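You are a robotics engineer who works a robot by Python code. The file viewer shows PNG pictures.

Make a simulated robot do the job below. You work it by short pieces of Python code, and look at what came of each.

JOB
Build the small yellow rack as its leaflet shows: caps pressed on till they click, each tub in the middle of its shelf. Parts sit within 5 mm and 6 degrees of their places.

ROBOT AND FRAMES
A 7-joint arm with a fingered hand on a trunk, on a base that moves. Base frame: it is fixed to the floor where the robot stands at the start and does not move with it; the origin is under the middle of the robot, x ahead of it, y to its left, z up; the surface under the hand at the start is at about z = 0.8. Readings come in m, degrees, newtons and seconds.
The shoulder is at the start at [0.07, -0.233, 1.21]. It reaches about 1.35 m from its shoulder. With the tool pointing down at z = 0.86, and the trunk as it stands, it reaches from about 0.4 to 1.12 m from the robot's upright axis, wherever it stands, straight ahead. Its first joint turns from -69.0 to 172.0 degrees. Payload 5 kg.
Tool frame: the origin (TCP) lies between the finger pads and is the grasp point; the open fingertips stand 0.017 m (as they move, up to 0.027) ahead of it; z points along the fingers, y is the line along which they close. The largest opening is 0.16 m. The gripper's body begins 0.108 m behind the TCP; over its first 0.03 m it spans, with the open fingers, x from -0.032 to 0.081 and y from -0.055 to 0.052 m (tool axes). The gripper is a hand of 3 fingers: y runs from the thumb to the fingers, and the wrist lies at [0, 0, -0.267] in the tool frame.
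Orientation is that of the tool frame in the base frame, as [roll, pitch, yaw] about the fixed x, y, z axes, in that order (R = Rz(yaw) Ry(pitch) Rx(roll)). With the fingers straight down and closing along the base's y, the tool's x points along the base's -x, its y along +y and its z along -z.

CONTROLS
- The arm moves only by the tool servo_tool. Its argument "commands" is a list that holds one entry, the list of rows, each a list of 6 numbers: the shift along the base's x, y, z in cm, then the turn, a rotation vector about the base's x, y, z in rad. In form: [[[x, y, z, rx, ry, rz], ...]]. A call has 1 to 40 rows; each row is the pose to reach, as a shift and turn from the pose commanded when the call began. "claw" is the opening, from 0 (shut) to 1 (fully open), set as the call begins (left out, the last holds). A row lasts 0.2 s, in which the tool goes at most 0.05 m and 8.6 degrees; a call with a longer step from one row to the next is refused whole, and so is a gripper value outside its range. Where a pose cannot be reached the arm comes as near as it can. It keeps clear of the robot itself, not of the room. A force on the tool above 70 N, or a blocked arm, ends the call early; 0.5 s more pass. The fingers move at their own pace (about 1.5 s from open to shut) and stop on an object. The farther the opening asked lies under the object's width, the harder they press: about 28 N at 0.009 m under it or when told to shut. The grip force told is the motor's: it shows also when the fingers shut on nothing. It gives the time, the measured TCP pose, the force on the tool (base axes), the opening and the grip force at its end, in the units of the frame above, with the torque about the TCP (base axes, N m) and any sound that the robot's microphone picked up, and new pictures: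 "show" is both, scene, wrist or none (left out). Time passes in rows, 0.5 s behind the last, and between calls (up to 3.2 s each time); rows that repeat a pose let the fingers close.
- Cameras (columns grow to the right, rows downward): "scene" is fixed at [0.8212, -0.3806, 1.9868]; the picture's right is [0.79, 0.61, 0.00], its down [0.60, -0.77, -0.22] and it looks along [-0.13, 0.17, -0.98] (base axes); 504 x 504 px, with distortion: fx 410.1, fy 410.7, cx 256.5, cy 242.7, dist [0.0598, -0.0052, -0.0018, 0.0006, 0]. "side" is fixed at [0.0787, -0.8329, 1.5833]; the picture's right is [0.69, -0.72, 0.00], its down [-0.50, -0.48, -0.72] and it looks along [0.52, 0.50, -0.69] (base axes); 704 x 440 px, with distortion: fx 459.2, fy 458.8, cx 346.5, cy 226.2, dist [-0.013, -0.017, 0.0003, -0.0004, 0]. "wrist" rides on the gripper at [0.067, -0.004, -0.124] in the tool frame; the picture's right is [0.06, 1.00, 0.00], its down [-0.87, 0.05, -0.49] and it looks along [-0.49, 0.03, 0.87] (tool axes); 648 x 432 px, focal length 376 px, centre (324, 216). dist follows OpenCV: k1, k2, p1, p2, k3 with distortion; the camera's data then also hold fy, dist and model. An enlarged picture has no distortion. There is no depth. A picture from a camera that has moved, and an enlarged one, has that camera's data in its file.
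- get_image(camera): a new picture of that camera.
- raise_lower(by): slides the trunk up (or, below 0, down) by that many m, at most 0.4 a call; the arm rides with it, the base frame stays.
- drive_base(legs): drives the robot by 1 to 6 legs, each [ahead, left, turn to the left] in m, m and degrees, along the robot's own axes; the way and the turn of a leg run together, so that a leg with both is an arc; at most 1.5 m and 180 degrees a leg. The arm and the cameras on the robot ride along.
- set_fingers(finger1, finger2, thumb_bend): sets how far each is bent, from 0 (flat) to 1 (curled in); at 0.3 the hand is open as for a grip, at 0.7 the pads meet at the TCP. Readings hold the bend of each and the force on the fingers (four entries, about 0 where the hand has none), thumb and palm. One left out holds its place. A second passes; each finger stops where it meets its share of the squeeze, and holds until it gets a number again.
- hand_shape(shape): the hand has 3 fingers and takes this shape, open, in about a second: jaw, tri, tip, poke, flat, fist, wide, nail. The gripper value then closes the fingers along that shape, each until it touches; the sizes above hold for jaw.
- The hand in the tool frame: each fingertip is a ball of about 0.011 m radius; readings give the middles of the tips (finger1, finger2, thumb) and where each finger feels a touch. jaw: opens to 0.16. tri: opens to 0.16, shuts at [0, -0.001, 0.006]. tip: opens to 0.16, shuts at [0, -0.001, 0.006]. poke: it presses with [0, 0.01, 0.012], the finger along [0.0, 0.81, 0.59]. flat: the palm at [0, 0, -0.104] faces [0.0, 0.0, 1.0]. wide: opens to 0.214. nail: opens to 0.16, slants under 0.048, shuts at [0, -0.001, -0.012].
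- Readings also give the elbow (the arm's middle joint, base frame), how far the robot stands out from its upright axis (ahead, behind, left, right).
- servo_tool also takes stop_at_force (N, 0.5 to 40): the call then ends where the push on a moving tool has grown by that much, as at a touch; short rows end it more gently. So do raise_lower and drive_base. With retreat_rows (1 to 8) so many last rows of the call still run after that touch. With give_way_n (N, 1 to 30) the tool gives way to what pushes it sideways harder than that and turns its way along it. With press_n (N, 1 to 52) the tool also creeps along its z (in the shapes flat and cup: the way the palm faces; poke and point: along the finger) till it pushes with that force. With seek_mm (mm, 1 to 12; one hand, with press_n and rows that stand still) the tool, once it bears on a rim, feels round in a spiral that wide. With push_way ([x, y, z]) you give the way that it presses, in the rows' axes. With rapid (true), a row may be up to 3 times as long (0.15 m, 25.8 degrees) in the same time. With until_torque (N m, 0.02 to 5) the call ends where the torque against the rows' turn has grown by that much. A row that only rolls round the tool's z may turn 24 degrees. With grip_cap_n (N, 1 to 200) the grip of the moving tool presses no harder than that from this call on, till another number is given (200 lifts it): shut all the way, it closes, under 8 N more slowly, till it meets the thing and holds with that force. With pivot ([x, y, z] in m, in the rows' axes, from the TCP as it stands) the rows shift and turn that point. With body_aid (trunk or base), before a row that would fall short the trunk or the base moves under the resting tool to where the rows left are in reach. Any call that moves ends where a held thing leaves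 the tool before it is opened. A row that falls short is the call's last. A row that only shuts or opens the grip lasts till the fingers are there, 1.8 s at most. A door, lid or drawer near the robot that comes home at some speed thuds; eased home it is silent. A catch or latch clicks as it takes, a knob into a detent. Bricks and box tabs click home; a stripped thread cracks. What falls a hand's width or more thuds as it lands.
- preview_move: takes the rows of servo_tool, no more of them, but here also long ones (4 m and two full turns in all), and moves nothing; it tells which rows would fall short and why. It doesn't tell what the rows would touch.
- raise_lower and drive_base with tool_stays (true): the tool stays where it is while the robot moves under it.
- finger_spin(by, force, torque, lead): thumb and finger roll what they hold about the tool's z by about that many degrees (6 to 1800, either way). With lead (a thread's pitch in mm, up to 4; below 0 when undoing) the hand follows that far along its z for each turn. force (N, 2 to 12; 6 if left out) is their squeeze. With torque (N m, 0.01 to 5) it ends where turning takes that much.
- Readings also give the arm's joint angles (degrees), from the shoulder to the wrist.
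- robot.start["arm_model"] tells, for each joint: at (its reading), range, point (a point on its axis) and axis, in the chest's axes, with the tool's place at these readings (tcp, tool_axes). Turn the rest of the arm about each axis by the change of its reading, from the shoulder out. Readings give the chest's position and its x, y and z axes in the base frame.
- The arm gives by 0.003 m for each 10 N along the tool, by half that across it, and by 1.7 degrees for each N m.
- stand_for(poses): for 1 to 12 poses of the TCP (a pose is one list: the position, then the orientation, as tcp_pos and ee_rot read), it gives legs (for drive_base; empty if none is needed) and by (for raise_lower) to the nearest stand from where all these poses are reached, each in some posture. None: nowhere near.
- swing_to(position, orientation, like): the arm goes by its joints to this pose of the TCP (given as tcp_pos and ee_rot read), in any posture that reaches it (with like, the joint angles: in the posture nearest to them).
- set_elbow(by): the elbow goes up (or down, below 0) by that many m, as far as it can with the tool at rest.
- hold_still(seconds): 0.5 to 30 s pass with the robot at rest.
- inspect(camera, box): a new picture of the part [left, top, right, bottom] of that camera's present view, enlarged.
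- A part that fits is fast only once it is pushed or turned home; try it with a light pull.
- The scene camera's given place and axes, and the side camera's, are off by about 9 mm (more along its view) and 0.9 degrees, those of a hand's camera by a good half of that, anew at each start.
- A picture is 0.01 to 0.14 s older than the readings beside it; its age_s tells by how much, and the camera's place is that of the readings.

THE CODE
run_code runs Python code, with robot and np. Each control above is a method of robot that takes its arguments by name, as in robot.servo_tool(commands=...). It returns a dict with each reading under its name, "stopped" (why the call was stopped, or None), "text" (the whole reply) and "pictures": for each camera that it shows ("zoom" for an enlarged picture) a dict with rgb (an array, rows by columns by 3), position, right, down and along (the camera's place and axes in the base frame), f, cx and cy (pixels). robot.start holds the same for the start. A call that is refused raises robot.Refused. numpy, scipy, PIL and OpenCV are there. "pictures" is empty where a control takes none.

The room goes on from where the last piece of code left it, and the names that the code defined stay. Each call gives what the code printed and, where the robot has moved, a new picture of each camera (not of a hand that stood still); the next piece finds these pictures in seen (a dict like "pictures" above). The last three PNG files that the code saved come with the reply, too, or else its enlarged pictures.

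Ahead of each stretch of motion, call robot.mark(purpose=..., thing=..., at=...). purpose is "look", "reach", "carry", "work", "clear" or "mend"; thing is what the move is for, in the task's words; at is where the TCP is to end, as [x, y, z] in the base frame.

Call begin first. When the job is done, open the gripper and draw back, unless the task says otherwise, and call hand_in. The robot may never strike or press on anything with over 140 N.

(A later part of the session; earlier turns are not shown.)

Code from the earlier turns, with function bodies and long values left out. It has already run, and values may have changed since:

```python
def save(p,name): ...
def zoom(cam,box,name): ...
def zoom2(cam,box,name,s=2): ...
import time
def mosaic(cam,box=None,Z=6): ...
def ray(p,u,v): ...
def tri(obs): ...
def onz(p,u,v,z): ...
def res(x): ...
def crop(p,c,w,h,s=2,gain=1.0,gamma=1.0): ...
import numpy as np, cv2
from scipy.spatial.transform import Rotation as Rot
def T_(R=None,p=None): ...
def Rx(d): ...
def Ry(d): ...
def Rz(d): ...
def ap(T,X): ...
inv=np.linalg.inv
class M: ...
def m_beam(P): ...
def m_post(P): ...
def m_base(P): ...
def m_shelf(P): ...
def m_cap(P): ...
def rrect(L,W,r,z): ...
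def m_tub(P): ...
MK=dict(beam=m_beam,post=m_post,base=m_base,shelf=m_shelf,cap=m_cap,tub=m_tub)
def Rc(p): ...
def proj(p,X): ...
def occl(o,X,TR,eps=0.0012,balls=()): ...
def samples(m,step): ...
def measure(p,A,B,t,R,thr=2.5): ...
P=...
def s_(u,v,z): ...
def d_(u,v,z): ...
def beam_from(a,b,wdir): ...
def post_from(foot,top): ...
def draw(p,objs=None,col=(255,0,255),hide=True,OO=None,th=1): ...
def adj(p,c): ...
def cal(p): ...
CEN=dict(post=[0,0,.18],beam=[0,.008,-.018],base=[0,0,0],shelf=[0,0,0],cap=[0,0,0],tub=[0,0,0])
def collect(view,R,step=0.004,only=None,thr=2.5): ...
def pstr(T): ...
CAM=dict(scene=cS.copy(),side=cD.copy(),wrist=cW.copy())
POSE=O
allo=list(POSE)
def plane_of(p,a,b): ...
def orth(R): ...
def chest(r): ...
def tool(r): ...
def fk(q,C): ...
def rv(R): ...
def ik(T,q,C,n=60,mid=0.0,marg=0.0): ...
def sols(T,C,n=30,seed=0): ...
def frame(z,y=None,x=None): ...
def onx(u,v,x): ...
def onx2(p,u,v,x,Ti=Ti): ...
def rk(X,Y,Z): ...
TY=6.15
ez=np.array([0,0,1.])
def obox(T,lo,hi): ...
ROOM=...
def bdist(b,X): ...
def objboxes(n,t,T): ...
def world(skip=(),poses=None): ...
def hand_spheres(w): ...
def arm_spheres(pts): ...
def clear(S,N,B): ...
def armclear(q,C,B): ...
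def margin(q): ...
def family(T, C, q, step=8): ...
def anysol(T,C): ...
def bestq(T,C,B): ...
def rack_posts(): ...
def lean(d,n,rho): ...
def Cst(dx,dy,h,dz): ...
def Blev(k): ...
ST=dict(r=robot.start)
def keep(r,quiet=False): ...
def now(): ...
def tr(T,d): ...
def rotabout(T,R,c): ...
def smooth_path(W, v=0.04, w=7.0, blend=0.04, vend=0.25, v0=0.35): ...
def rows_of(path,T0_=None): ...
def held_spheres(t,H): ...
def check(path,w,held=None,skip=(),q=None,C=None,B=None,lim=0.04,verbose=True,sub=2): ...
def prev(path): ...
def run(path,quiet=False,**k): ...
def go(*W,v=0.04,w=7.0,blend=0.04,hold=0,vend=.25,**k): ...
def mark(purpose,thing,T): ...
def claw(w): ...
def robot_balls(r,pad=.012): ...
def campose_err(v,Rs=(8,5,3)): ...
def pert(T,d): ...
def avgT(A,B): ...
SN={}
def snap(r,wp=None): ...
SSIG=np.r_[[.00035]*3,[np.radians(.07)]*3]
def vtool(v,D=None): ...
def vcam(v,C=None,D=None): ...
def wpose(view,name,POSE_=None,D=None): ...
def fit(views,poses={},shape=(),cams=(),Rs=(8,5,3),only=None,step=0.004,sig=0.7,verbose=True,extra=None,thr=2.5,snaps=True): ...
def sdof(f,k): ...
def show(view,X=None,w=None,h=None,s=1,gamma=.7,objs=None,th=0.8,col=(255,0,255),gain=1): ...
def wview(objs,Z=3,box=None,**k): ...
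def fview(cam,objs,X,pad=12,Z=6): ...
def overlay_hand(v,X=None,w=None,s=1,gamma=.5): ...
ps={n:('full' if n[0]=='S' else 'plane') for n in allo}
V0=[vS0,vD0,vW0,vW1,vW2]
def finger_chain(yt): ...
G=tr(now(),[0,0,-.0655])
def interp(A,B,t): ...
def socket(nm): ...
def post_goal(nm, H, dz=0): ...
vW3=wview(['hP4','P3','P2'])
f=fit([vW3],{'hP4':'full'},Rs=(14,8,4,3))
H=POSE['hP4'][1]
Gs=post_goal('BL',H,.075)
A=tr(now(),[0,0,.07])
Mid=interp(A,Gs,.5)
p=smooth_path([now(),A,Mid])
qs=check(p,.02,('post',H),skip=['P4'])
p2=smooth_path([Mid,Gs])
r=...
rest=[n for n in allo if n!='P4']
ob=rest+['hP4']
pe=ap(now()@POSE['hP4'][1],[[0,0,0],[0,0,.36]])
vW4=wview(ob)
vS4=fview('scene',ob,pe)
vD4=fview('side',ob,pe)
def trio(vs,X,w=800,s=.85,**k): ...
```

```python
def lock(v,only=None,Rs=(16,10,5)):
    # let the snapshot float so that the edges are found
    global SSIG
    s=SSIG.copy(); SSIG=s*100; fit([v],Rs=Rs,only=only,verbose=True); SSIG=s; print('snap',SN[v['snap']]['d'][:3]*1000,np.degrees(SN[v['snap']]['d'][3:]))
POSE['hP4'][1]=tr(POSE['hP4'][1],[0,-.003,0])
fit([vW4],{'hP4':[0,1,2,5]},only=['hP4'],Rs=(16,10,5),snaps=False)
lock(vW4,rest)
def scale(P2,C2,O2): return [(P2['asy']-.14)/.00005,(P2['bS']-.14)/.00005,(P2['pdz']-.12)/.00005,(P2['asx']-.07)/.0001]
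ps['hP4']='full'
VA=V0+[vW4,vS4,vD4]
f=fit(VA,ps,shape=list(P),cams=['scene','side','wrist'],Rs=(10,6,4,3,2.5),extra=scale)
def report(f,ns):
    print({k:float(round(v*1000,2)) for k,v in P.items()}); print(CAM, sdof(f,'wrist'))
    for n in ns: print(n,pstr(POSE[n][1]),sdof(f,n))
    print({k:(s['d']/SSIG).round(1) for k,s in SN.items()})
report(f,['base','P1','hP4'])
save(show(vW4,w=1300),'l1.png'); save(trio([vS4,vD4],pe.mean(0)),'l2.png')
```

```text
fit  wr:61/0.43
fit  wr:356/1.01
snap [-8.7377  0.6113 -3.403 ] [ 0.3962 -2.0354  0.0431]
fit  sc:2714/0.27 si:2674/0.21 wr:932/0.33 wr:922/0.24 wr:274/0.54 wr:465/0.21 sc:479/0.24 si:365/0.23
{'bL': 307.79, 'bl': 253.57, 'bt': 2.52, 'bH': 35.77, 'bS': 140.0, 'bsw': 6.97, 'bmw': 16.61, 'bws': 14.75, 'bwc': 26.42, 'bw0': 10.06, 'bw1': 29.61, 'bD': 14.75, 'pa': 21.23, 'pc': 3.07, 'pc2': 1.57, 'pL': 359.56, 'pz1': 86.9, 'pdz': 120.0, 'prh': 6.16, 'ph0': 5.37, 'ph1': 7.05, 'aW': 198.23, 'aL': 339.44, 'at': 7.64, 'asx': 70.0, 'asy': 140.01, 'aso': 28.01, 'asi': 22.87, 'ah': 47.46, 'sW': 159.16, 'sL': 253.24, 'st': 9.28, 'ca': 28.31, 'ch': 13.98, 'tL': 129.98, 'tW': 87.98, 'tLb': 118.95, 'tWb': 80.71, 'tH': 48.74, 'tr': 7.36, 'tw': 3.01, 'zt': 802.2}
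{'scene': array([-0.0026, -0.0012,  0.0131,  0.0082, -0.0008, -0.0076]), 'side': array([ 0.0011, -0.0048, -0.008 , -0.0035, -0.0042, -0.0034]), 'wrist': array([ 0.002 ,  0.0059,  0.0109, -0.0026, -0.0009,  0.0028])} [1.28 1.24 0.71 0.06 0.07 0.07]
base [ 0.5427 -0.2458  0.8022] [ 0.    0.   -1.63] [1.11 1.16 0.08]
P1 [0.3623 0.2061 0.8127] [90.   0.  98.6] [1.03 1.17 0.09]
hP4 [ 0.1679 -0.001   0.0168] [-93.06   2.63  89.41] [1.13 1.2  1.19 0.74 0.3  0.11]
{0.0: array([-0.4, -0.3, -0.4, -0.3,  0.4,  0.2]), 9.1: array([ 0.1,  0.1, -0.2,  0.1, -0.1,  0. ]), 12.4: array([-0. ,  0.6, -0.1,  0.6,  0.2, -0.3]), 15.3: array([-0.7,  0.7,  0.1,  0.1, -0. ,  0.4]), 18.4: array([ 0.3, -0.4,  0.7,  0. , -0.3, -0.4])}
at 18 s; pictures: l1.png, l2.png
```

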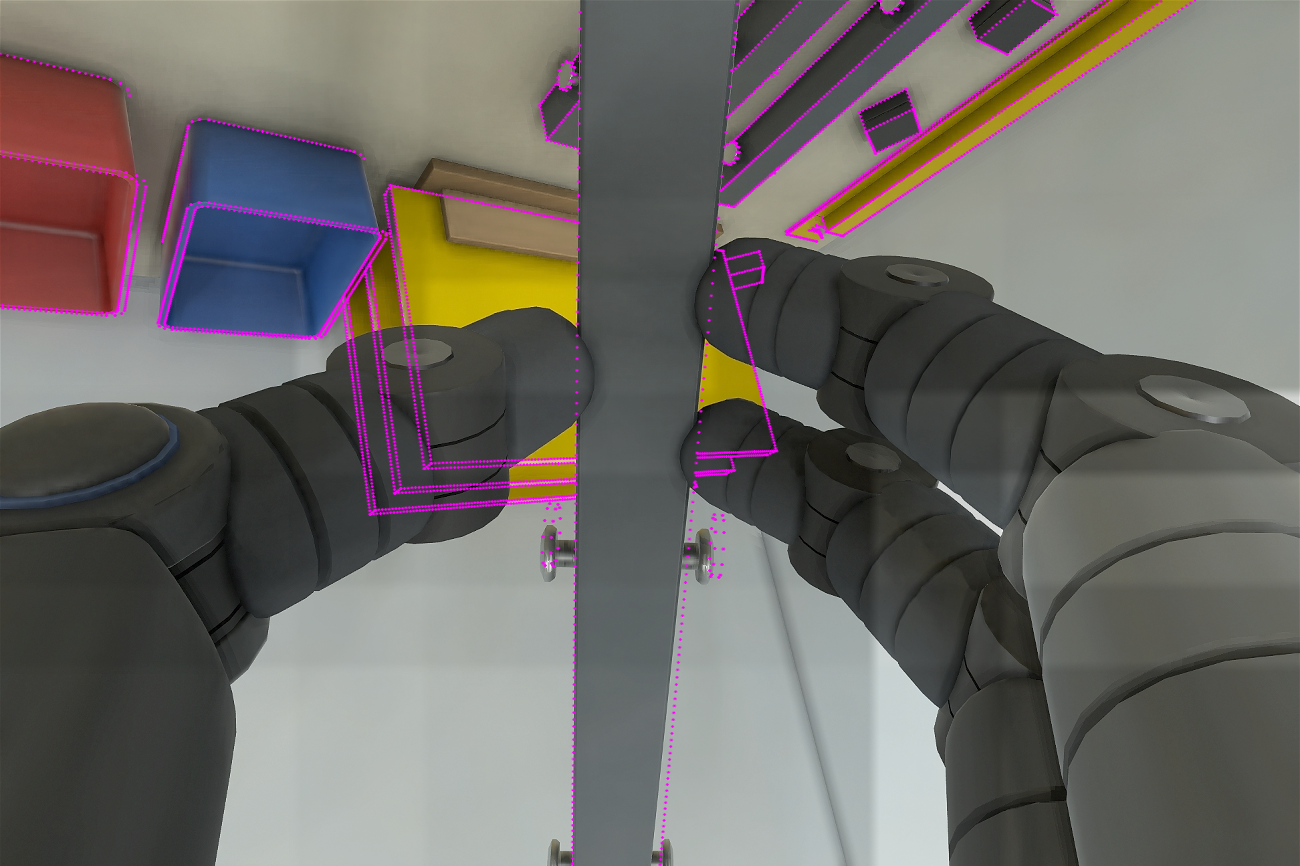

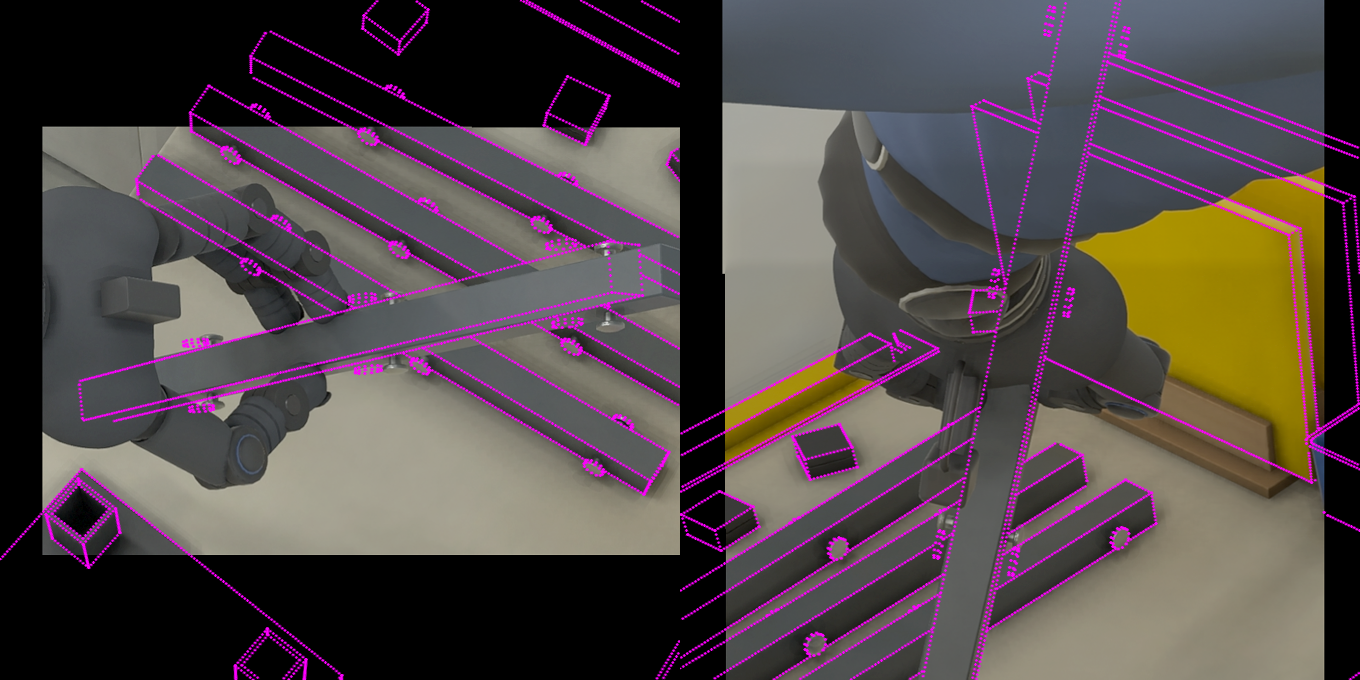

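```python
def score(views,n,step=.004):
    s=0
    for v in views:
        for o in collect(v,3*v.get('rs',1),step,[n]):
            t,T=POSE[n]; V=ap(wpose(v,n),MK[t](P).V); X=V[o['I']]+(V[o['J']]-V[o['I']])*o['t'][:,None]
            e=((proj(vcam(v),X)-o['q'])*o['nr']).sum(1)/v.get('rs',1); s+=(o['w']*np.exp(-.5*(e/.9)**2)).sum()
    return s
def multifit(views,n,T,sd,N=8,dof='full',Rs=(12,6,3),extra=None,seed=0):
    rg=np.random.default_rng(seed); out=[]; t=POSE[n][0]
    for i in range(N):
        d=rg.normal(size=6)*np.array(sd)*(i>0); c=ap(T,CEN[t]); POSE[n]=[t,tr(rotabout(T,Rot.from_rotvec(d[3:]).as_matrix(),c),d[:3])]
        try: fit(views,{n:dof},only=[n],Rs=Rs,verbose=False,snaps=False,extra=extra)
        except Exception as e: continue
        out.append((score(views,n),POSE[n][1]))
    out.sort(key=lambda a:-a[0]); POSE[n]=[t,out[0][1]]
    f=fit(views,{n:dof},only=[n],Rs=(3,2.5),snaps=False,extra=extra)
    print(n,'scores',[round(float(a[0])) for a in out],pstr(POSE[n][1]),sdof(f,n)); return f
H0=inv(tool(vW3['r']))@POSE['P4'][1]; print(pstr(H0)); H0[1,3]=.001
t0=time.time(); multifit([vW4,vS4,vD4],'hP4',H0,[.002,.001,.002,.01,.01,.005]); print(time.time()-t0)
f=fit(VA,ps,shape=list(P),cams=['scene','side','wrist'],Rs=(4,3,2.5),extra=scale)
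report(f,['base','P1','hP4'])
save(show(vW4,w=1000),'l1.png'); save(trio([vS4,vD4],pe.mean(0)),'l2.png')
```

```text
[0.1561 0.0037 0.0132] [-89.9   -0.1   90.25]
fit  wr:57/0.77 sc:138/0.38 si:49/0.34
hP4 scores [120, 120, 119, 119, 118, 118, 111, 99] [ 0.157  -0.0008  0.0082] [-88.56  -1.47  89.85] [0.22 0.1  0.46 0.43 0.22 0.05]
3.084688663482666
fit  sc:2710/0.27 si:2674/0.21 wr:934/0.32 wr:924/0.25 wr:272/0.51 wr:498/0.25 sc:553/0.24 si:401/0.22
{'bL': 307.79, 'bl': 253.55, 'bt': 2.52, 'bH': 35.77, 'bS': 139.99, 'bsw': 6.97, 'bmw': 16.61, 'bws': 14.75, 'bwc': 26.42, 'bw0': 10.05, 'bw1': 29.61, 'bD': 14.76, 'pa': 21.26, 'pc': 3.07, 'pc2': 1.69, 'pL': 359.62, 'pz1': 86.96, 'pdz': 120.0, 'prh': 6.17, 'ph0': 5.35, 'ph1': 7.02, 'aW': 198.35, 'aL': 339.44, 'at': 7.59, 'asx': 70.0, 'asy': 140.01, 'aso': 28.01, 'asi': 22.87, 'ah': 47.48, 'sW': 159.17, 'sL': 253.25, 'st': 9.25, 'ca': 28.31, 'ch': 13.99, 'tL': 129.98, 'tW': 87.98, 'tLb': 118.94, 'tWb': 80.72, 'tH': 48.74, 'tr': 7.32, 'tw': 3.0, 'zt': 801.95}
{'scene': array([-0.0027, -0.0011,  0.0133,  0.0082, -0.0006, -0.0079]), 'side': array([ 0.0015, -0.0047, -0.0077, -0.0035, -0.0044, -0.0036]), 'wrist': array([ 0.0021,  0.0058,  0.0111, -0.0025, -0.0009,  0.0025])} [1.28 1.24 0.7  0.06 0.07 0.07]
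base [ 0.5428 -0.2458  0.8019] [ 0.    0.   -1.62] [1.1  1.16 0.08]
P1 [0.3622 0.2061 0.8124] [90.    0.   98.62] [1.02 1.17 0.09]
hP4 [ 0.1572 -0.0009  0.0083] [-88.59  -1.57  89.83] [1.03 1.2  1.18 0.45 0.23 0.1 ]
{0.0: array([-0.4, -0.3, -0.4, -0.3,  0.4,  0.2]), 9.1: array([ 0.1,  0.1, -0.1,  0.1, -0.2,  0.1]), 12.4: array([ 0. ,  0.6, -0.1,  0.6,  0.1, -0.3]), 15.3: array([-0.7,  0.7,  0.1,  0.1, -0. ,  0.4]), 18.4: array([ 0.2, -0.3,  0.6, -0. , -0.2, -0.5])}
at 18 s; pictures: l1.png, l2.png
```

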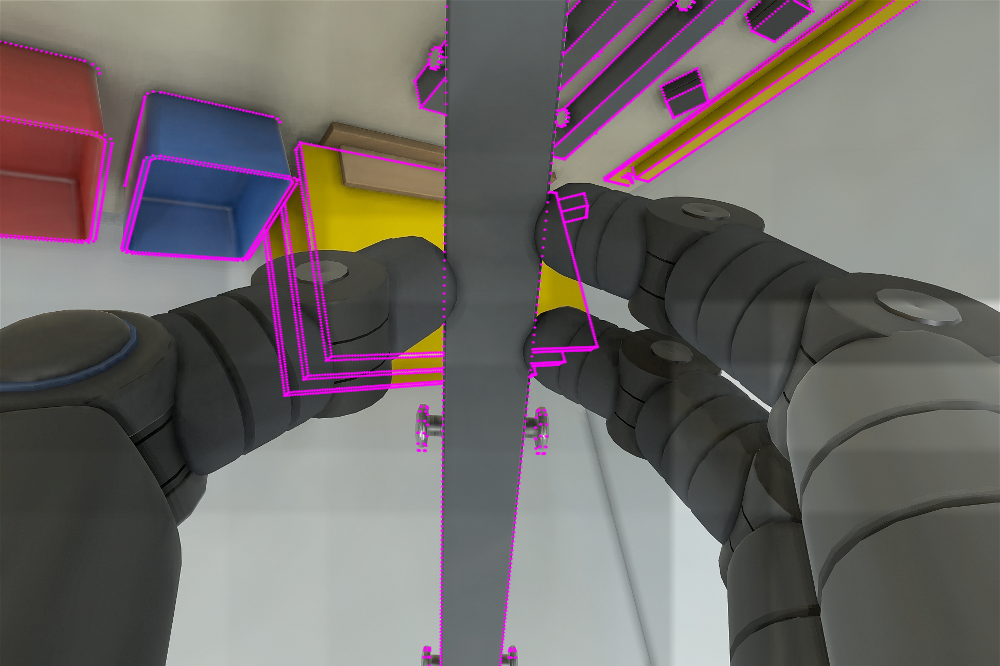

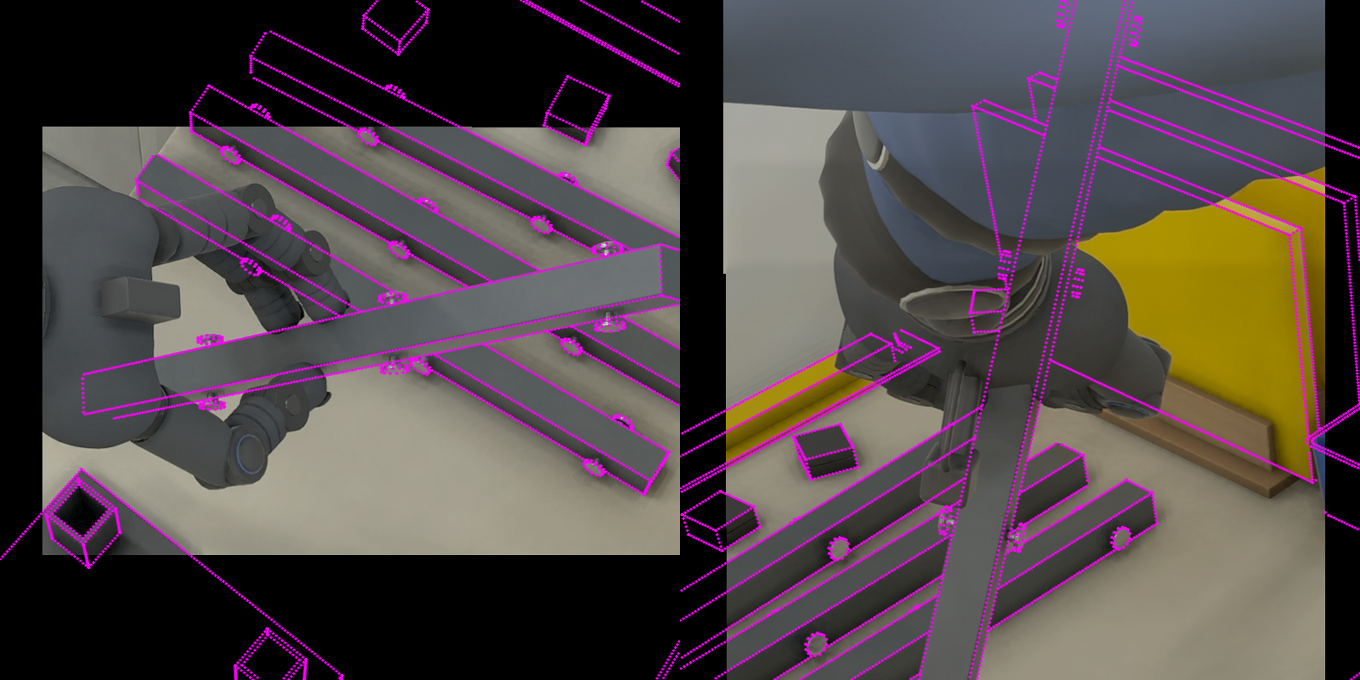

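```python
def retable():
    ROOM['table']=obox(T_(Rz(TY),[0.346,0.385,0]),[0,-1.2,0],[.585,0,P['zt']])
retable()
H=POSE['hP4'][1]; Gs=post_goal('BL',H,.055)
p=smooth_path([now(),tr(Gs,[0,0,.035]),Gs]); qs=check(p,.02,('post',H),skip=['P4'])
if prev(p): r=run(p+[p[-1]]*4); print(r['fingertips'],r['touch'])
pe=ap(now()@H,[[0,0,-.06],[0,0,.36]])
vW5=wview(ob); vS5=fview('scene',ob,pe); vD5=fview('side',ob,pe)
print(pstr(Gs))
save(show(vW5,w=1000),'l1.png'); save(trio([vS5,vD5],pe.mean(0),900,.8),'l2.png')
```

```text
rows 12 ikbad [] margin 26 q7 -22.0 15.0 qend [  61.   46. -101.   76.   18.   59.  -22.] {'held': '14mm basek11@11'}
preview: every row is in reach
t 21.7 stop None | tcp [0.6175, -0.1209, 1.0197] [5.8, 88.5, 95.6] F [-0.5, 0.3, -2.9] M [-0.05, 0.01, 0.0] w 0.0194 g 28.3 q [66.3, 44.0, -113.7, 75.5, 34.2, 57.0, -11.3] {'mean force': [0.12, 0.07, -2.11], 'touch': [[0.0156, 0.0124, 0.0049], [-0.0147, 0.0113, 0.0052], [0.0001, -0.0104, 0.0037]], "joints allow a turn about the tool's z of": [250.0, -180.0]}
[[0.0147, 0.0198, 0.0061], [-0.0144, 0.0206, 0.0059], [-0.0003, -0.0183, 0.0037]] [[0.0156, 0.0124, 0.0049], [-0.0147, 0.0113, 0.0052], [0.0001, -0.0104, 0.0037]]
[ 0.6162 -0.12    1.0215] [ 5.36 88.58 95.32]
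at 22 s; pictures: scene, wrist, side, l1.png, l2.png
```

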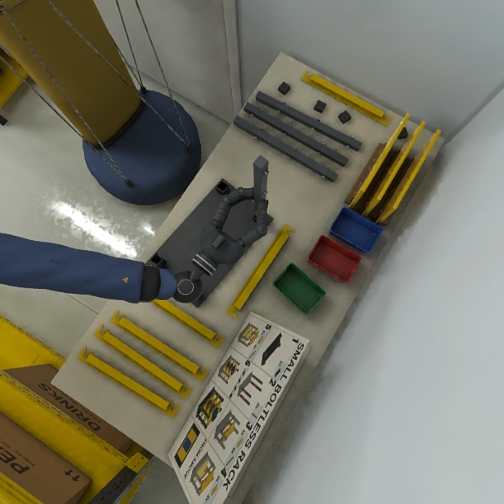

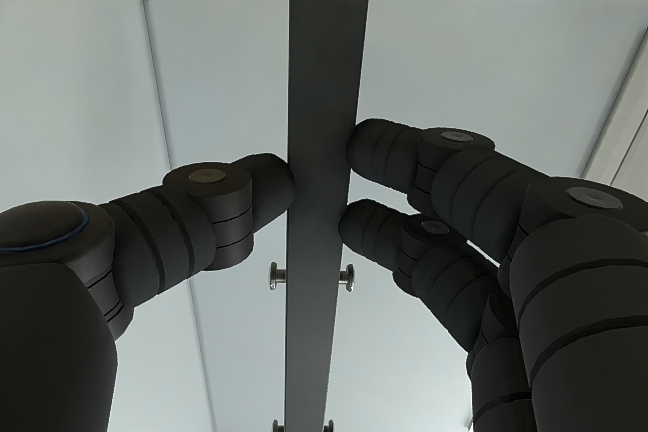

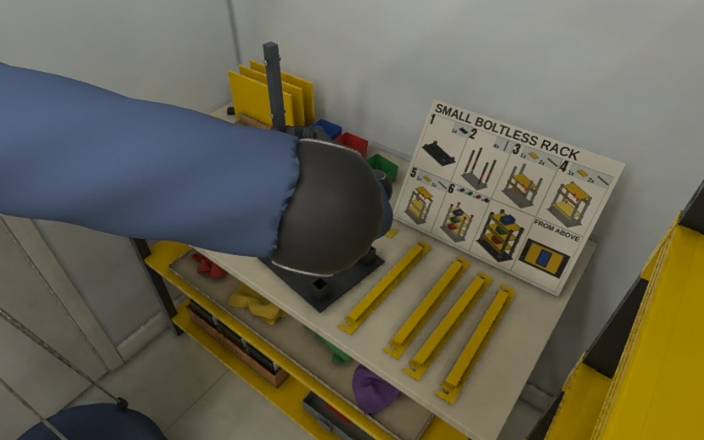

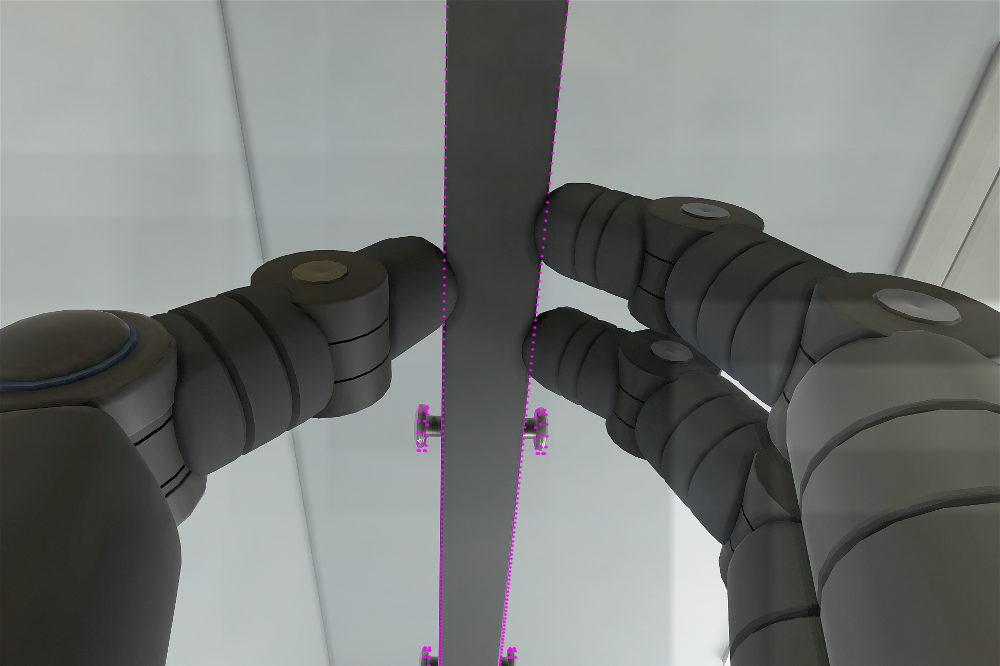

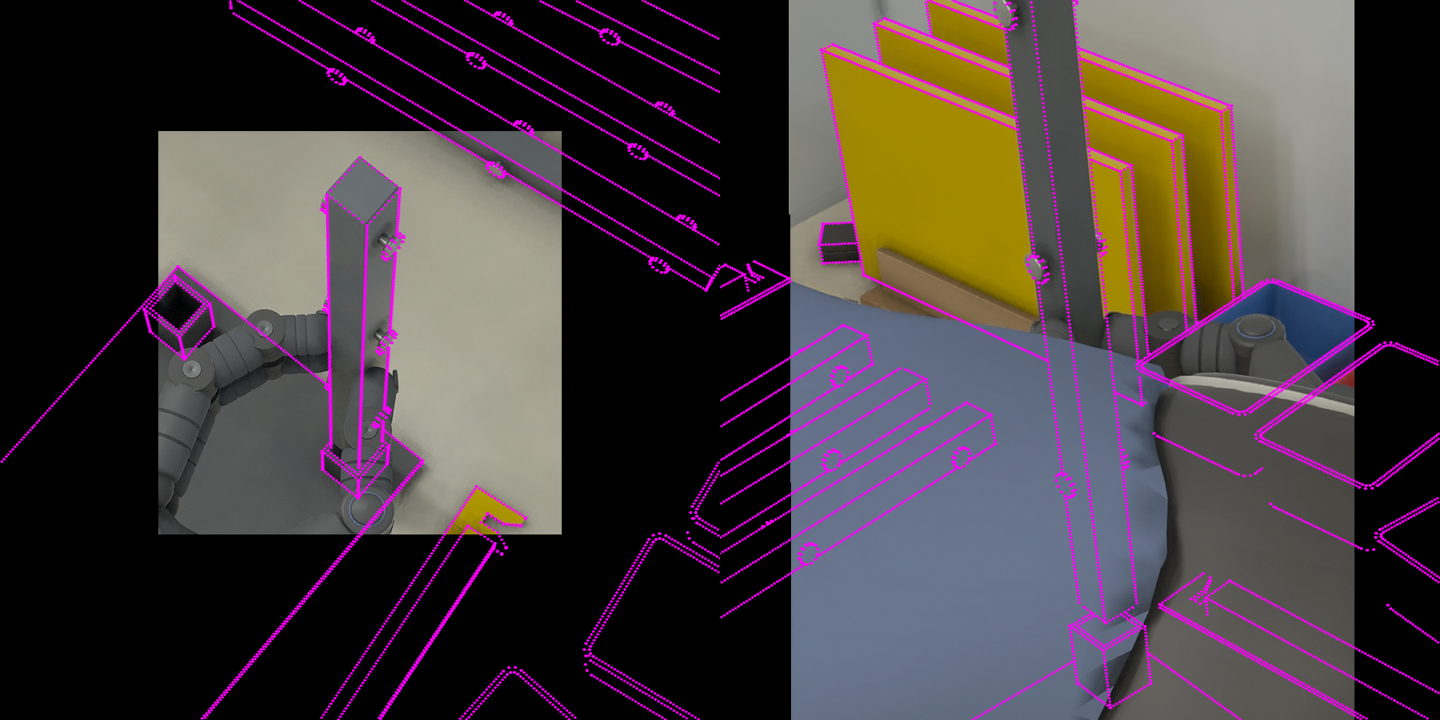

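```python
def touchy(n,y0):
    def f(P2,C2,O2):
        H=O2[n][1]; t=-H[0,3]/H[0,2]; return [((H[:3,3]+t*H[:3,2])[1]-y0)/.0005]
    return f
VA=V0+[vW4,vS4,vD4,vW5,vS5,vD5]
ex1=lambda a,b,c: scale(a,b,c)+touchy('hP4',.0009)(a,b,c)
f=fit(VA,ps,shape=list(P),cams=['scene','side','wrist'],Rs=(5,4,3,2.5),extra=ex1)
report(f,['base','P1','hP4'])
k=snap(ST['r']); Tn=pert(SN[k]['T'],SN[k]['d']); print('post in socket frame',pstr(inv(socket('BL'))@Tn@POSE['hP4'][1]))
save(trio([vS5,vD5],ap(Tn@POSE['hP4'][1],[0,0,.27]),450,1.6),'l2.png')
```

```text
fit  sc:2710/0.27 si:2678/0.21 wr:923/0.31 wr:953/0.25 wr:278/0.51 wr:505/0.21 sc:559/0.24 si:403/0.24 wr:60/1.04 sc:242/0.24 si:127/0.49
{'bL': 307.77, 'bl': 253.54, 'bt': 2.52, 'bH': 35.77, 'bS': 139.99, 'bsw': 6.97, 'bmw': 16.61, 'bws': 14.75, 'bwc': 26.42, 'bw0': 10.06, 'bw1': 29.61, 'bD': 14.75, 'pa': 21.26, 'pc': 3.52, 'pc2': 1.7, 'pL': 359.65, 'pz1': 86.96, 'pdz': 120.0, 'prh': 6.16, 'ph0': 5.34, 'ph1': 7.04, 'aW': 198.34, 'aL': 339.42, 'at': 7.57, 'asx': 70.0, 'asy': 140.01, 'aso': 28.0, 'asi': 22.9, 'ah': 47.46, 'sW': 159.09, 'sL': 253.28, 'st': 9.07, 'ca': 28.3, 'ch': 14.0, 'tL': 129.95, 'tW': 87.95, 'tLb': 118.92, 'tWb': 80.71, 'tH': 48.75, 'tr': 7.32, 'tw': 2.99, 'zt': 800.4}
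{'scene': array([-0.002 , -0.0022,  0.0153,  0.0083, -0.0008, -0.008 ]), 'side': array([ 0.0001, -0.004 , -0.0061, -0.0035, -0.0045, -0.0037]), 'wrist': array([ 0.0035,  0.0046,  0.0123, -0.0024, -0.0008,  0.0025])} [0.51 0.77 0.41 0.05 0.06 0.05]
base [ 0.5422 -0.2443  0.8004] [ 0.    0.   -1.61] [0.56 0.49 0.07]
P1 [0.3616 0.2075 0.8109] [90.    0.   98.62] [0.65 0.48 0.07]
hP4 [0.1577 0.0005 0.0113] [-88.84  -1.43  89.88] [0.64 0.45 0.58 0.34 0.12 0.07]
{0.0: array([-0.4, -0.2, -0.3, -0.2,  0.3,  0.3]), 9.1: array([ 0.1,  0.2, -0.1,  0.1, -0.2,  0.1]), 12.4: array([ 0.3,  0.8, -0. ,  0.7,  0. , -0.2]), 15.3: array([-0.7,  0.7,  0.1,  0.1, -0. ,  0.4]), 18.4: array([-0. , -0.9, -0.1, -0.4, -0.1, -0.6]), 21.7: array([0.1, 0.1, 0.6, 0.1, 0.1, 0. ])}
post in socket frame [0.0005 0.0006 0.0537] [ -0.29  -0.05 179.99]
at 22 s; pictures: l2.png
```

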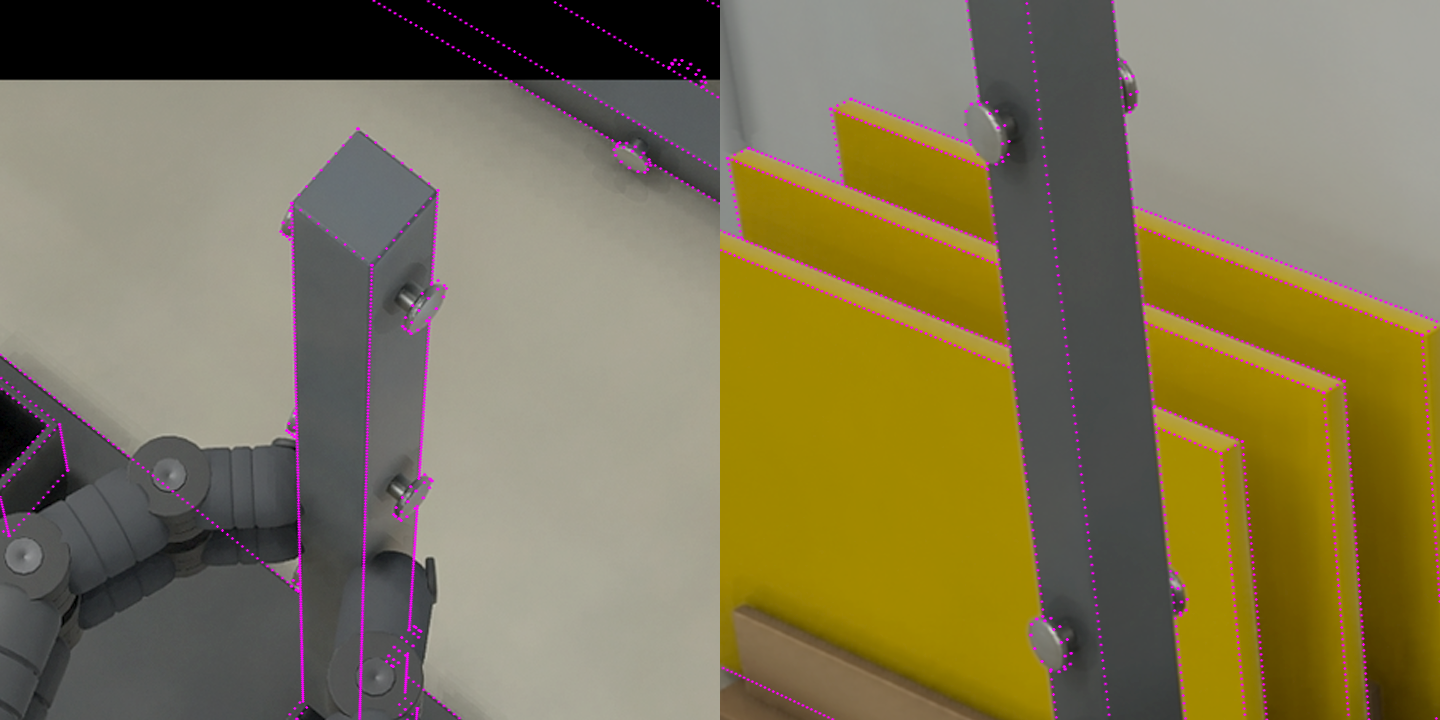

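```python
def est():
    k=snap(ST['r']); return pert(SN[k]['T'],SN[k]['d'])
def line(A,B,step=.003,wstep=1.0):
    n=int(np.ceil(max(np.linalg.norm(B[:3,3]-A[:3,3])/step,np.degrees(np.linalg.norm(rv(B[:3,:3]@A[:3,:3].T)))/wstep,1)))
    return [interp(A,B,(i+1)/n) for i in range(n)]
def runrel(path,A,quiet=False,**k): return keep(robot.servo_tool(commands=[rows_of(path,A)],**k),quiet)
H=POSE['hP4'][1]; A=est()
G1=post_goal('BL',H,.047); G2=post_goal('BL',H,.034); G3=post_goal('BL',H,.004); G4_=post_goal('BL',H,-.002)
p=line(A,G1,.004)+line(G1,G2,.0022)+line(G2,G3,.005)+line(G3,G4_,.0015)
r=runrel(p,A,stop_at_force=8); print(r['text'])
print('post in socket frame',pstr(inv(socket('BL'))@now()@H))
save(np.zeros((8,8,3),np.uint8),'l1.png')
```

```text
t 26.1 stop None | tcp [0.6157, -0.1205, 0.9648] [-7.5, 88.9, 82.2] F [-0.7, -0.1, 2.0] M [0.01, -0.04, 0.02] w 0.0192 g 28.0 q [61.6, 41.2, -111.7, 69.3, 35.2, 59.7, -12.4] {'touch': [[0.0147, 0.0115, 0.0054], [-0.0153, 0.0123, 0.0049], [-0.0001, -0.0101, 0.0041]], "joints allow a turn about the tool's z of": [260.0, -190.0]}
time_s: 26.1
tcp_pos: [0.6157, -0.1205, 0.9648]
ee_rot: [-7.5, 88.9, 82.2]
wrist_force: [-0.7, -0.1, 2.0]
torque: [0.01, -0.04, 0.02]
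width: 0.0192
grip_force: 28.0
shape: jaw
bend: [0.66, 0.66, 0.66]
finger forces: [12.8, 12.1, 0.0, 0.0, 25.3, 0.0]
fingertips: [[0.0147, 0.0198, 0.0061], [-0.0144, 0.0206, 0.0059], [-0.0003, -0.0183, 0.0037]]
touch: [[0.0147, 0.0115, 0.0054], [-0.0153, 0.0123, 0.0049], [-0.0001, -0.0101, 0.0041]]
joint angles: [61.6, 41.2, -111.7, 69.3, 35.2, 59.7, -12.4]
elbow: [0.2713, -0.579, 1.2875]
joints allow a turn about the tool's z of: [260.0, -190.0]
trunk travel left (down, up): [-0.899, 0.041]
robot x, y, heading: [-0.1819, -0.0016, -0.3]
stands out: [0.876, 0.28, 0.28, 0.676]
chest position: [-0.1786, -0.0058, 1.5098]
chest axes: [[1.0, 0.0001, -0.0044], [-0.0001, 1.0, 0.0045], [0.0044, -0.0045, 1.0]]
post in socket frame [-0.0005  0.0001 -0.0006] [  0.06   0.23 179.88]
at 26 s; pictures: scene, wrist, side, l1.png
```

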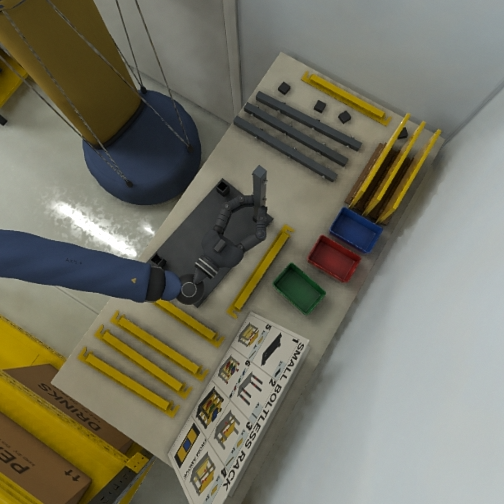

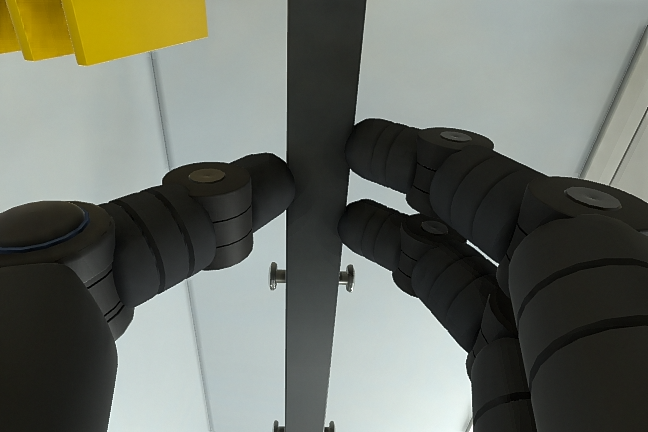

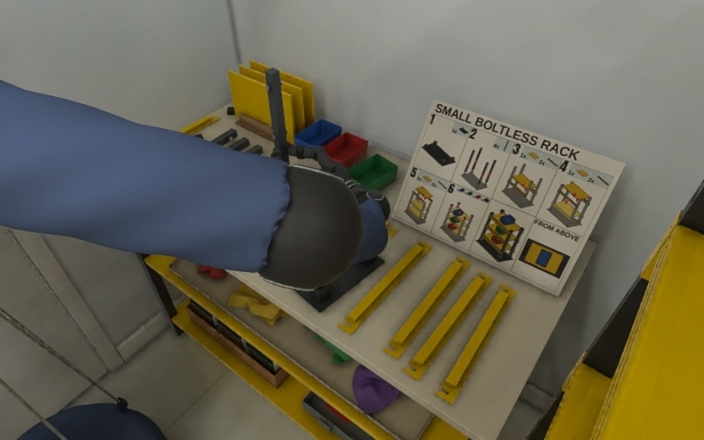

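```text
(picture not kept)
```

```python
mark('work','post',now())
A=now(); p=line(A,tr(A,[0,0,-.006]),.001)
r=runrel(p+[p[-1]]*2,A,stop_at_force=14); print(r['text'])
print('post in socket frame',pstr(inv(socket('BL'))@now()@H))
```

```text
t 27.9 stop stopped in row 7: the force on the tool changed by as much as was asked; the commanded pose now lies on the row's line, as far along as the tool got | tcp [0.6161, -0.1211, 0.9649] [-0.8, 88.9, 88.9] F [-0.8, 0.4, 2.9] M [-0.01, 0.05, -0.02] w 0.0189 g 28.0 q [62.2, 41.0, -113.1, 69.2, 37.3, 59.3, -10.7] {'touch': [[0.0153, 0.0124, 0.0054], [-0.0152, 0.0125, 0.0047], [0.0, -0.0097, 0.0039]], "joints allow a turn about the tool's z of": [260.0, -190.0], 'stopped in row 7': "the force on the tool changed by as much as was asked; the commanded pose now lies on the row's line, as far along as the tool got"}
time_s: 27.9
tcp_pos: [0.6161, -0.1211, 0.9649]
ee_rot: [-0.8, 88.9, 88.9]
wrist_force: [-0.8, 0.4, 2.9]
torque: [-0.01, 0.05, -0.02]
width: 0.0189
grip_force: 28.0
shape: jaw
bend: [0.66, 0.66, 0.66]
finger forces: [12.8, 12.1, 0.0, 0.0, 25.0, 0.0]
fingertips: [[0.0147, 0.0198, 0.0061], [-0.0144, 0.0206, 0.0059], [-0.0003, -0.0183, 0.0037]]
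touch: [[0.0153, 0.0124, 0.0054], [-0.0152, 0.0125, 0.0047], [0.0, -0.0097, 0.0039]]
joint angles: [62.2, 41.0, -113.1, 69.2, 37.3, 59.3, -10.7]
elbow: [0.2692, -0.5781, 1.2889]
joints allow a turn about the tool's z of: [260.0, -190.0]
trunk travel left (down, up): [-0.898, 0.042]
robot x, y, heading: [-0.1819, -0.0016, -0.3]
stands out: [0.876, 0.28, 0.28, 0.675]
chest position: [-0.1791, -0.0069, 1.5059]
chest axes: [[1.0, 0.0001, -0.0045], [-0.0001, 1.0, 0.0045], [0.0045, -0.0045, 1.0]]
stopped in row 7: the force on the tool changed by as much as was asked; the commanded pose now lies on the row's line, as far along as the tool got
post in socket frame [-0.0004 -0.0005 -0.0005] [  0.06   0.1  179.88]
at 28 s; pictures: scene, wrist, side
```

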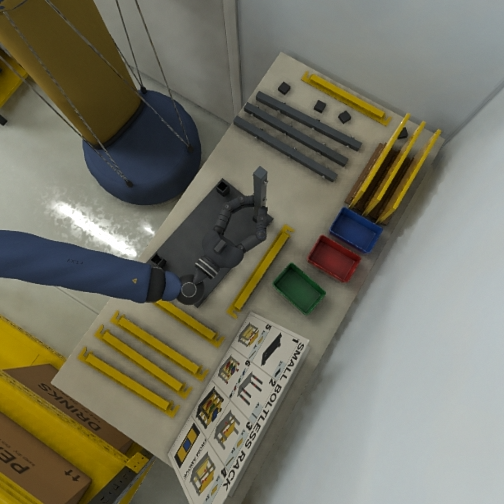

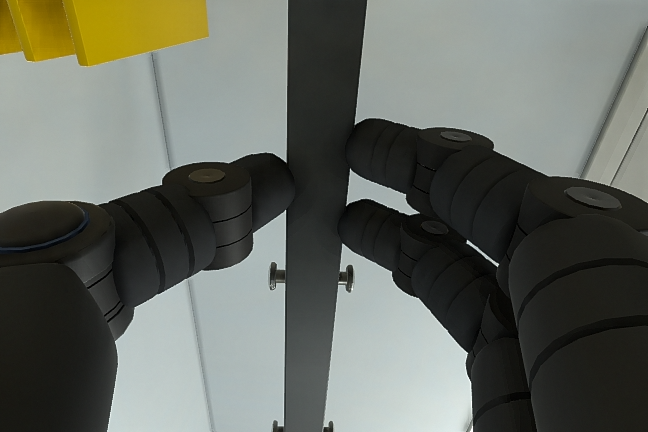

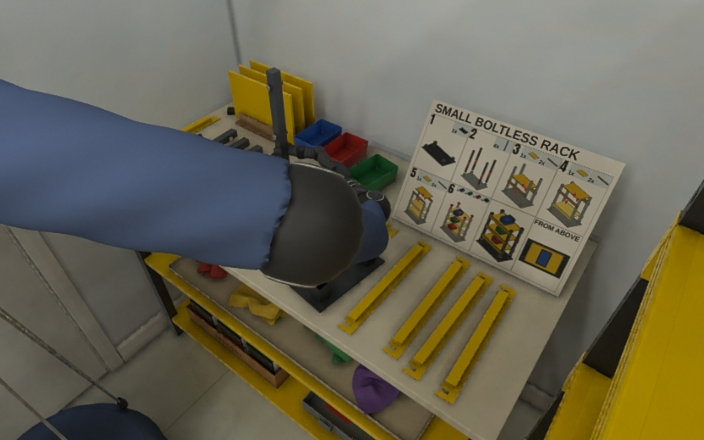

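```python
POSE['P4']=['post',socket('BL')@T_(Rz(180))]
Tb=POSE['base'][1]; ex,ey=Tb[:3,0],Tb[:3,1]
def post_grasp(n,s=.165):
    Tp=POSE[n][1]; G=T_(frame(-ez,x=-Tp[:3,2]),ap(Tp,[0,0,s])); G[2,3]=P['zt']+.0145+.0055; return G@T_(None,[0,.001,0])
A=now(); G=post_grasp('P3',.168)
W1=tr(A,-ey*.045); W2=interp(A,G,.35); W2[:3,3]=[.50,-.13,1.0]; W3=interp(A,G,.85); W3[:3,3]=[.505,.06,.95]
p=smooth_path([A,W1,W2,W3,tr(G,[0,0,.075]),tr(G,[0,0,.03])]); check(p,.038)
if prev(p):
    mark('clear','post',W1); run([A],claw=claw(.036))
    mark('reach','post',G); r=run(p+[p[-1]]*2); print(pstr(inv(G)@now()))
```

```text
rows 21 ikbad [] margin 13 q7 -16.0 71.0 qend [  77.    6. -109.   82.  -69.  -10.   70.] {'wrist': '57mm basek1-1@0', 'finger': '36mm P2@20', 'tip': '15mm P4@0', 'flange': '67mm basek1-1@0'}
preview: every row is in reach
t 29.5 stop None | tcp [0.6157, -0.1214, 0.9647] [-4.4, 89.0, 85.3] F [0.5, 0.4, -0.2] M [-0.01, -0.02, -0.02] w 0.0364 g 0.1 q [62.3, 41.0, -113.2, 69.2, 37.3, 59.3, -10.8] {'mean force': [-0.01, -0.08, 1.27], "joints allow a turn about the tool's z of": [260.0, -190.0]}
t 34.5 stop None | tcp [0.5262, 0.118, 0.8505] [179.8, 0.1, -174.6] F [0.1, -0.4, -0.4] M [0.0, 0.01, 0.0] w 0.0367 g 0.0 q [83.2, 4.6, -118.0, 84.2, -60.7, -4.3, 74.9] {'mean force': [0.16, -0.18, 0.19], "joints allow a turn about the tool's z of": [110.0, -260.0]}
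[-0.0003  0.0012 -0.0301] [-0.2  -0.1   0.17]
at 34 s; pictures: scene, wrist, side
```

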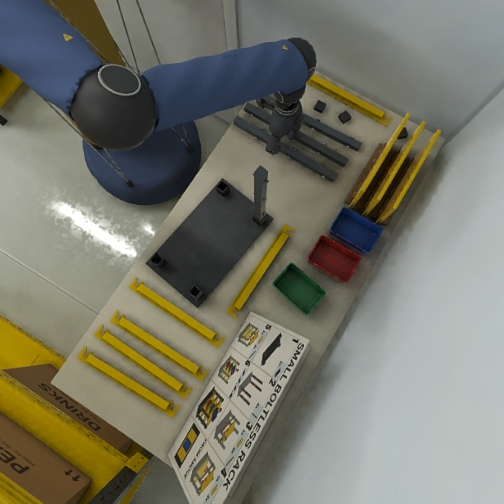

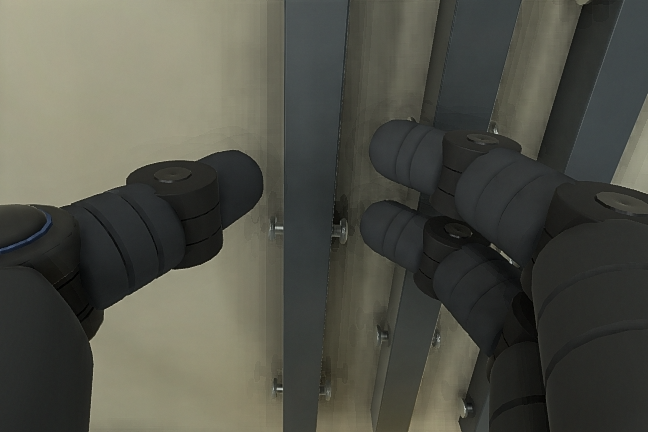

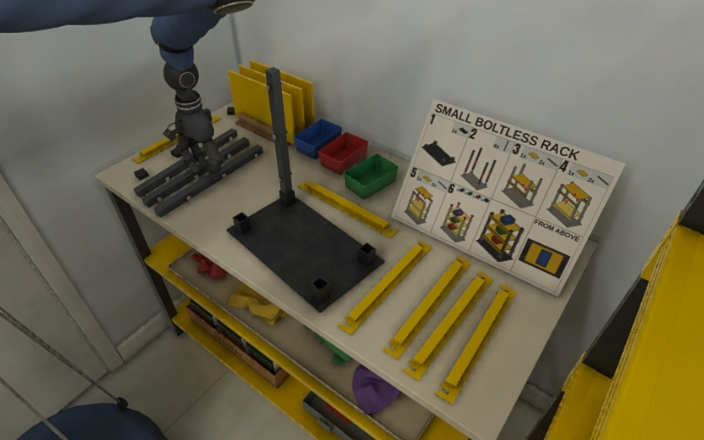

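```python
def worldobjs(): return [n for n in POSE if not n.startswith('h') and not n.startswith('_')]
def rackviews(objs=None,X=None,Z=6):
    X=ap(POSE['base'][1],[[a,b,z] for a in(-.1,.1) for b in(-.17,.17) for z in(0,.39)]) if X is None else X
    return [fview(c,objs or worldobjs(),X,pad=4,Z=Z) for c in('scene','side')]
def inrack(n): return inv(POSE['base'][1])@POSE[n][1]
def postinfo(n):
    T=inrack(n); return '%s foot %s top %s yaw %.1f'%(n,(T[:3,3]*1000).round(1),(ap(T,[0,0,.36])*1000).round(1),np.degrees(np.arctan2(T[1,0],T[0,0])))
b0=POSE['base'][1].copy()
vs=rackviews(); f=fit(vs,{'base':'plane','P4':'full'},only=['base','P4'],Rs=(10,6,3,2.5))
print(pstr(inv(b0)@POSE['base'][1]),postinfo('P4'),sdof(f,'P4'))
save(trio(vs,ap(b0,[0,0,.15]),1200,.6),'l1.png')
```

```text
fit  sc:532/0.33 si:552/0.41
[ 0. -0.  0.] [0.   0.   0.02] P4 foot [ 70.1 140.6   7.7] top [ 70.2 140.4 367.7] yaw -179.8 [0.08 0.1  0.17 0.05 0.04 0.4 ]
at 34 s; pictures: l1.png
```

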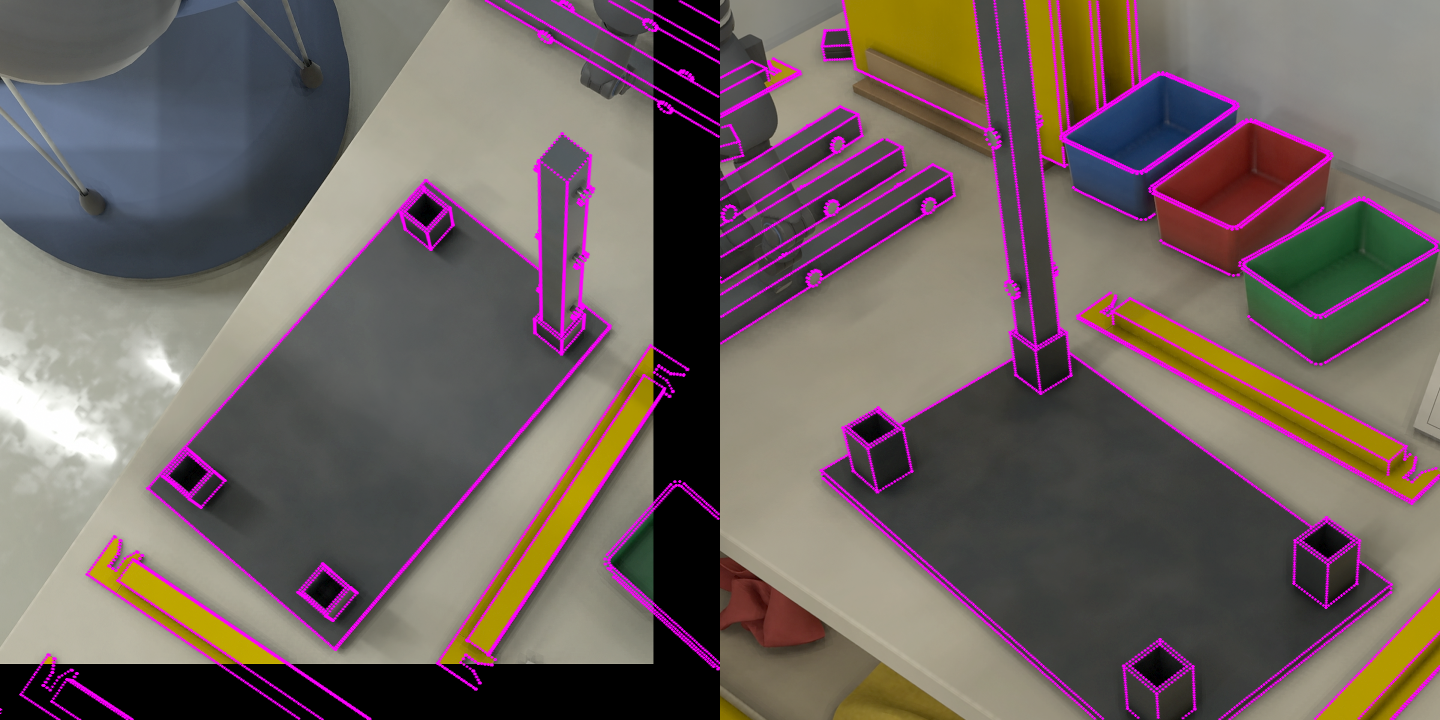

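```python
def grab(G,v=.015,**k):
    p=smooth_path([now(),G],v=v); run(p,quiet=True); r=run([G@inv(G)@now()],claw=0.0,**k); print(r.get('fingertips'),r.get('touch')); return r
def held_init(n,G=None):
    H=inv(now() if G is None else G)@POSE[n][1]; POSE['h'+n]=[POSE[n][0],H]; return H
r=grab(G); H=held_init('P3'); tt=np.array(r['touch']); H[1,3]=(tt[:2,1].mean()+tt[2,1])/2; print(pstr(H))
A=tr(now(),[0,0,.07]); Gs=post_goal('BR',H,.055)
M1=interp(A,Gs,.55); M1[:3,3]=[.49,.02,1.02]; M2=interp(A,Gs,.92); M2[:3,3]=[.50,-.14,1.06]
p=smooth_path([now(),A,M1,M2,tr(Gs,[0,0,.035]),Gs]); qs=check(p,.02,('post',H),skip=['P3'])
okk=prev(p)
```

```text
t 37.4 stop None | tcp [0.5252, 0.1174, 0.8192] [-179.9, 0.0, -174.5] F [0.2, -0.3, 0.5] M [0.0, 0.0, -0.01] w 0.0185 g 28.1 q [81.0, 3.7, -118.9, 81.4, -59.9, -4.9, 73.4] {'mean force': [-0.09, -0.18, 0.68], 'touch': [[0.0155, 0.0113, 0.0067], [-0.0143, 0.0109, 0.0059], [0.0003, -0.0108, 0.0035]], "joints allow a turn about the tool's z of": [110.0, -260.0]}
[[0.0144, 0.0183, 0.0064], [-0.0151, 0.0175, 0.0059], [-0.0007, -0.0193, 0.0043]] [[0.0155, 0.0113, 0.0067], [-0.0143, 0.0109, 0.0059], [0.0003, -0.0108, 0.0035]]
[0.1672 0.0001 0.0083] [-90.     0.1   89.93]
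rows 27 ikbad [] margin 20 q7 -29.0 74.0 qend [ 56.  57. -90.  63.   6.  82. -29.] {'finger': '25mm P2@0', 'tip': '12mm P2s1@0', 'held': '14mm basek1-1@26'}
preview: every row is in reach
at 37 s; pictures: scene, wrist, side
```

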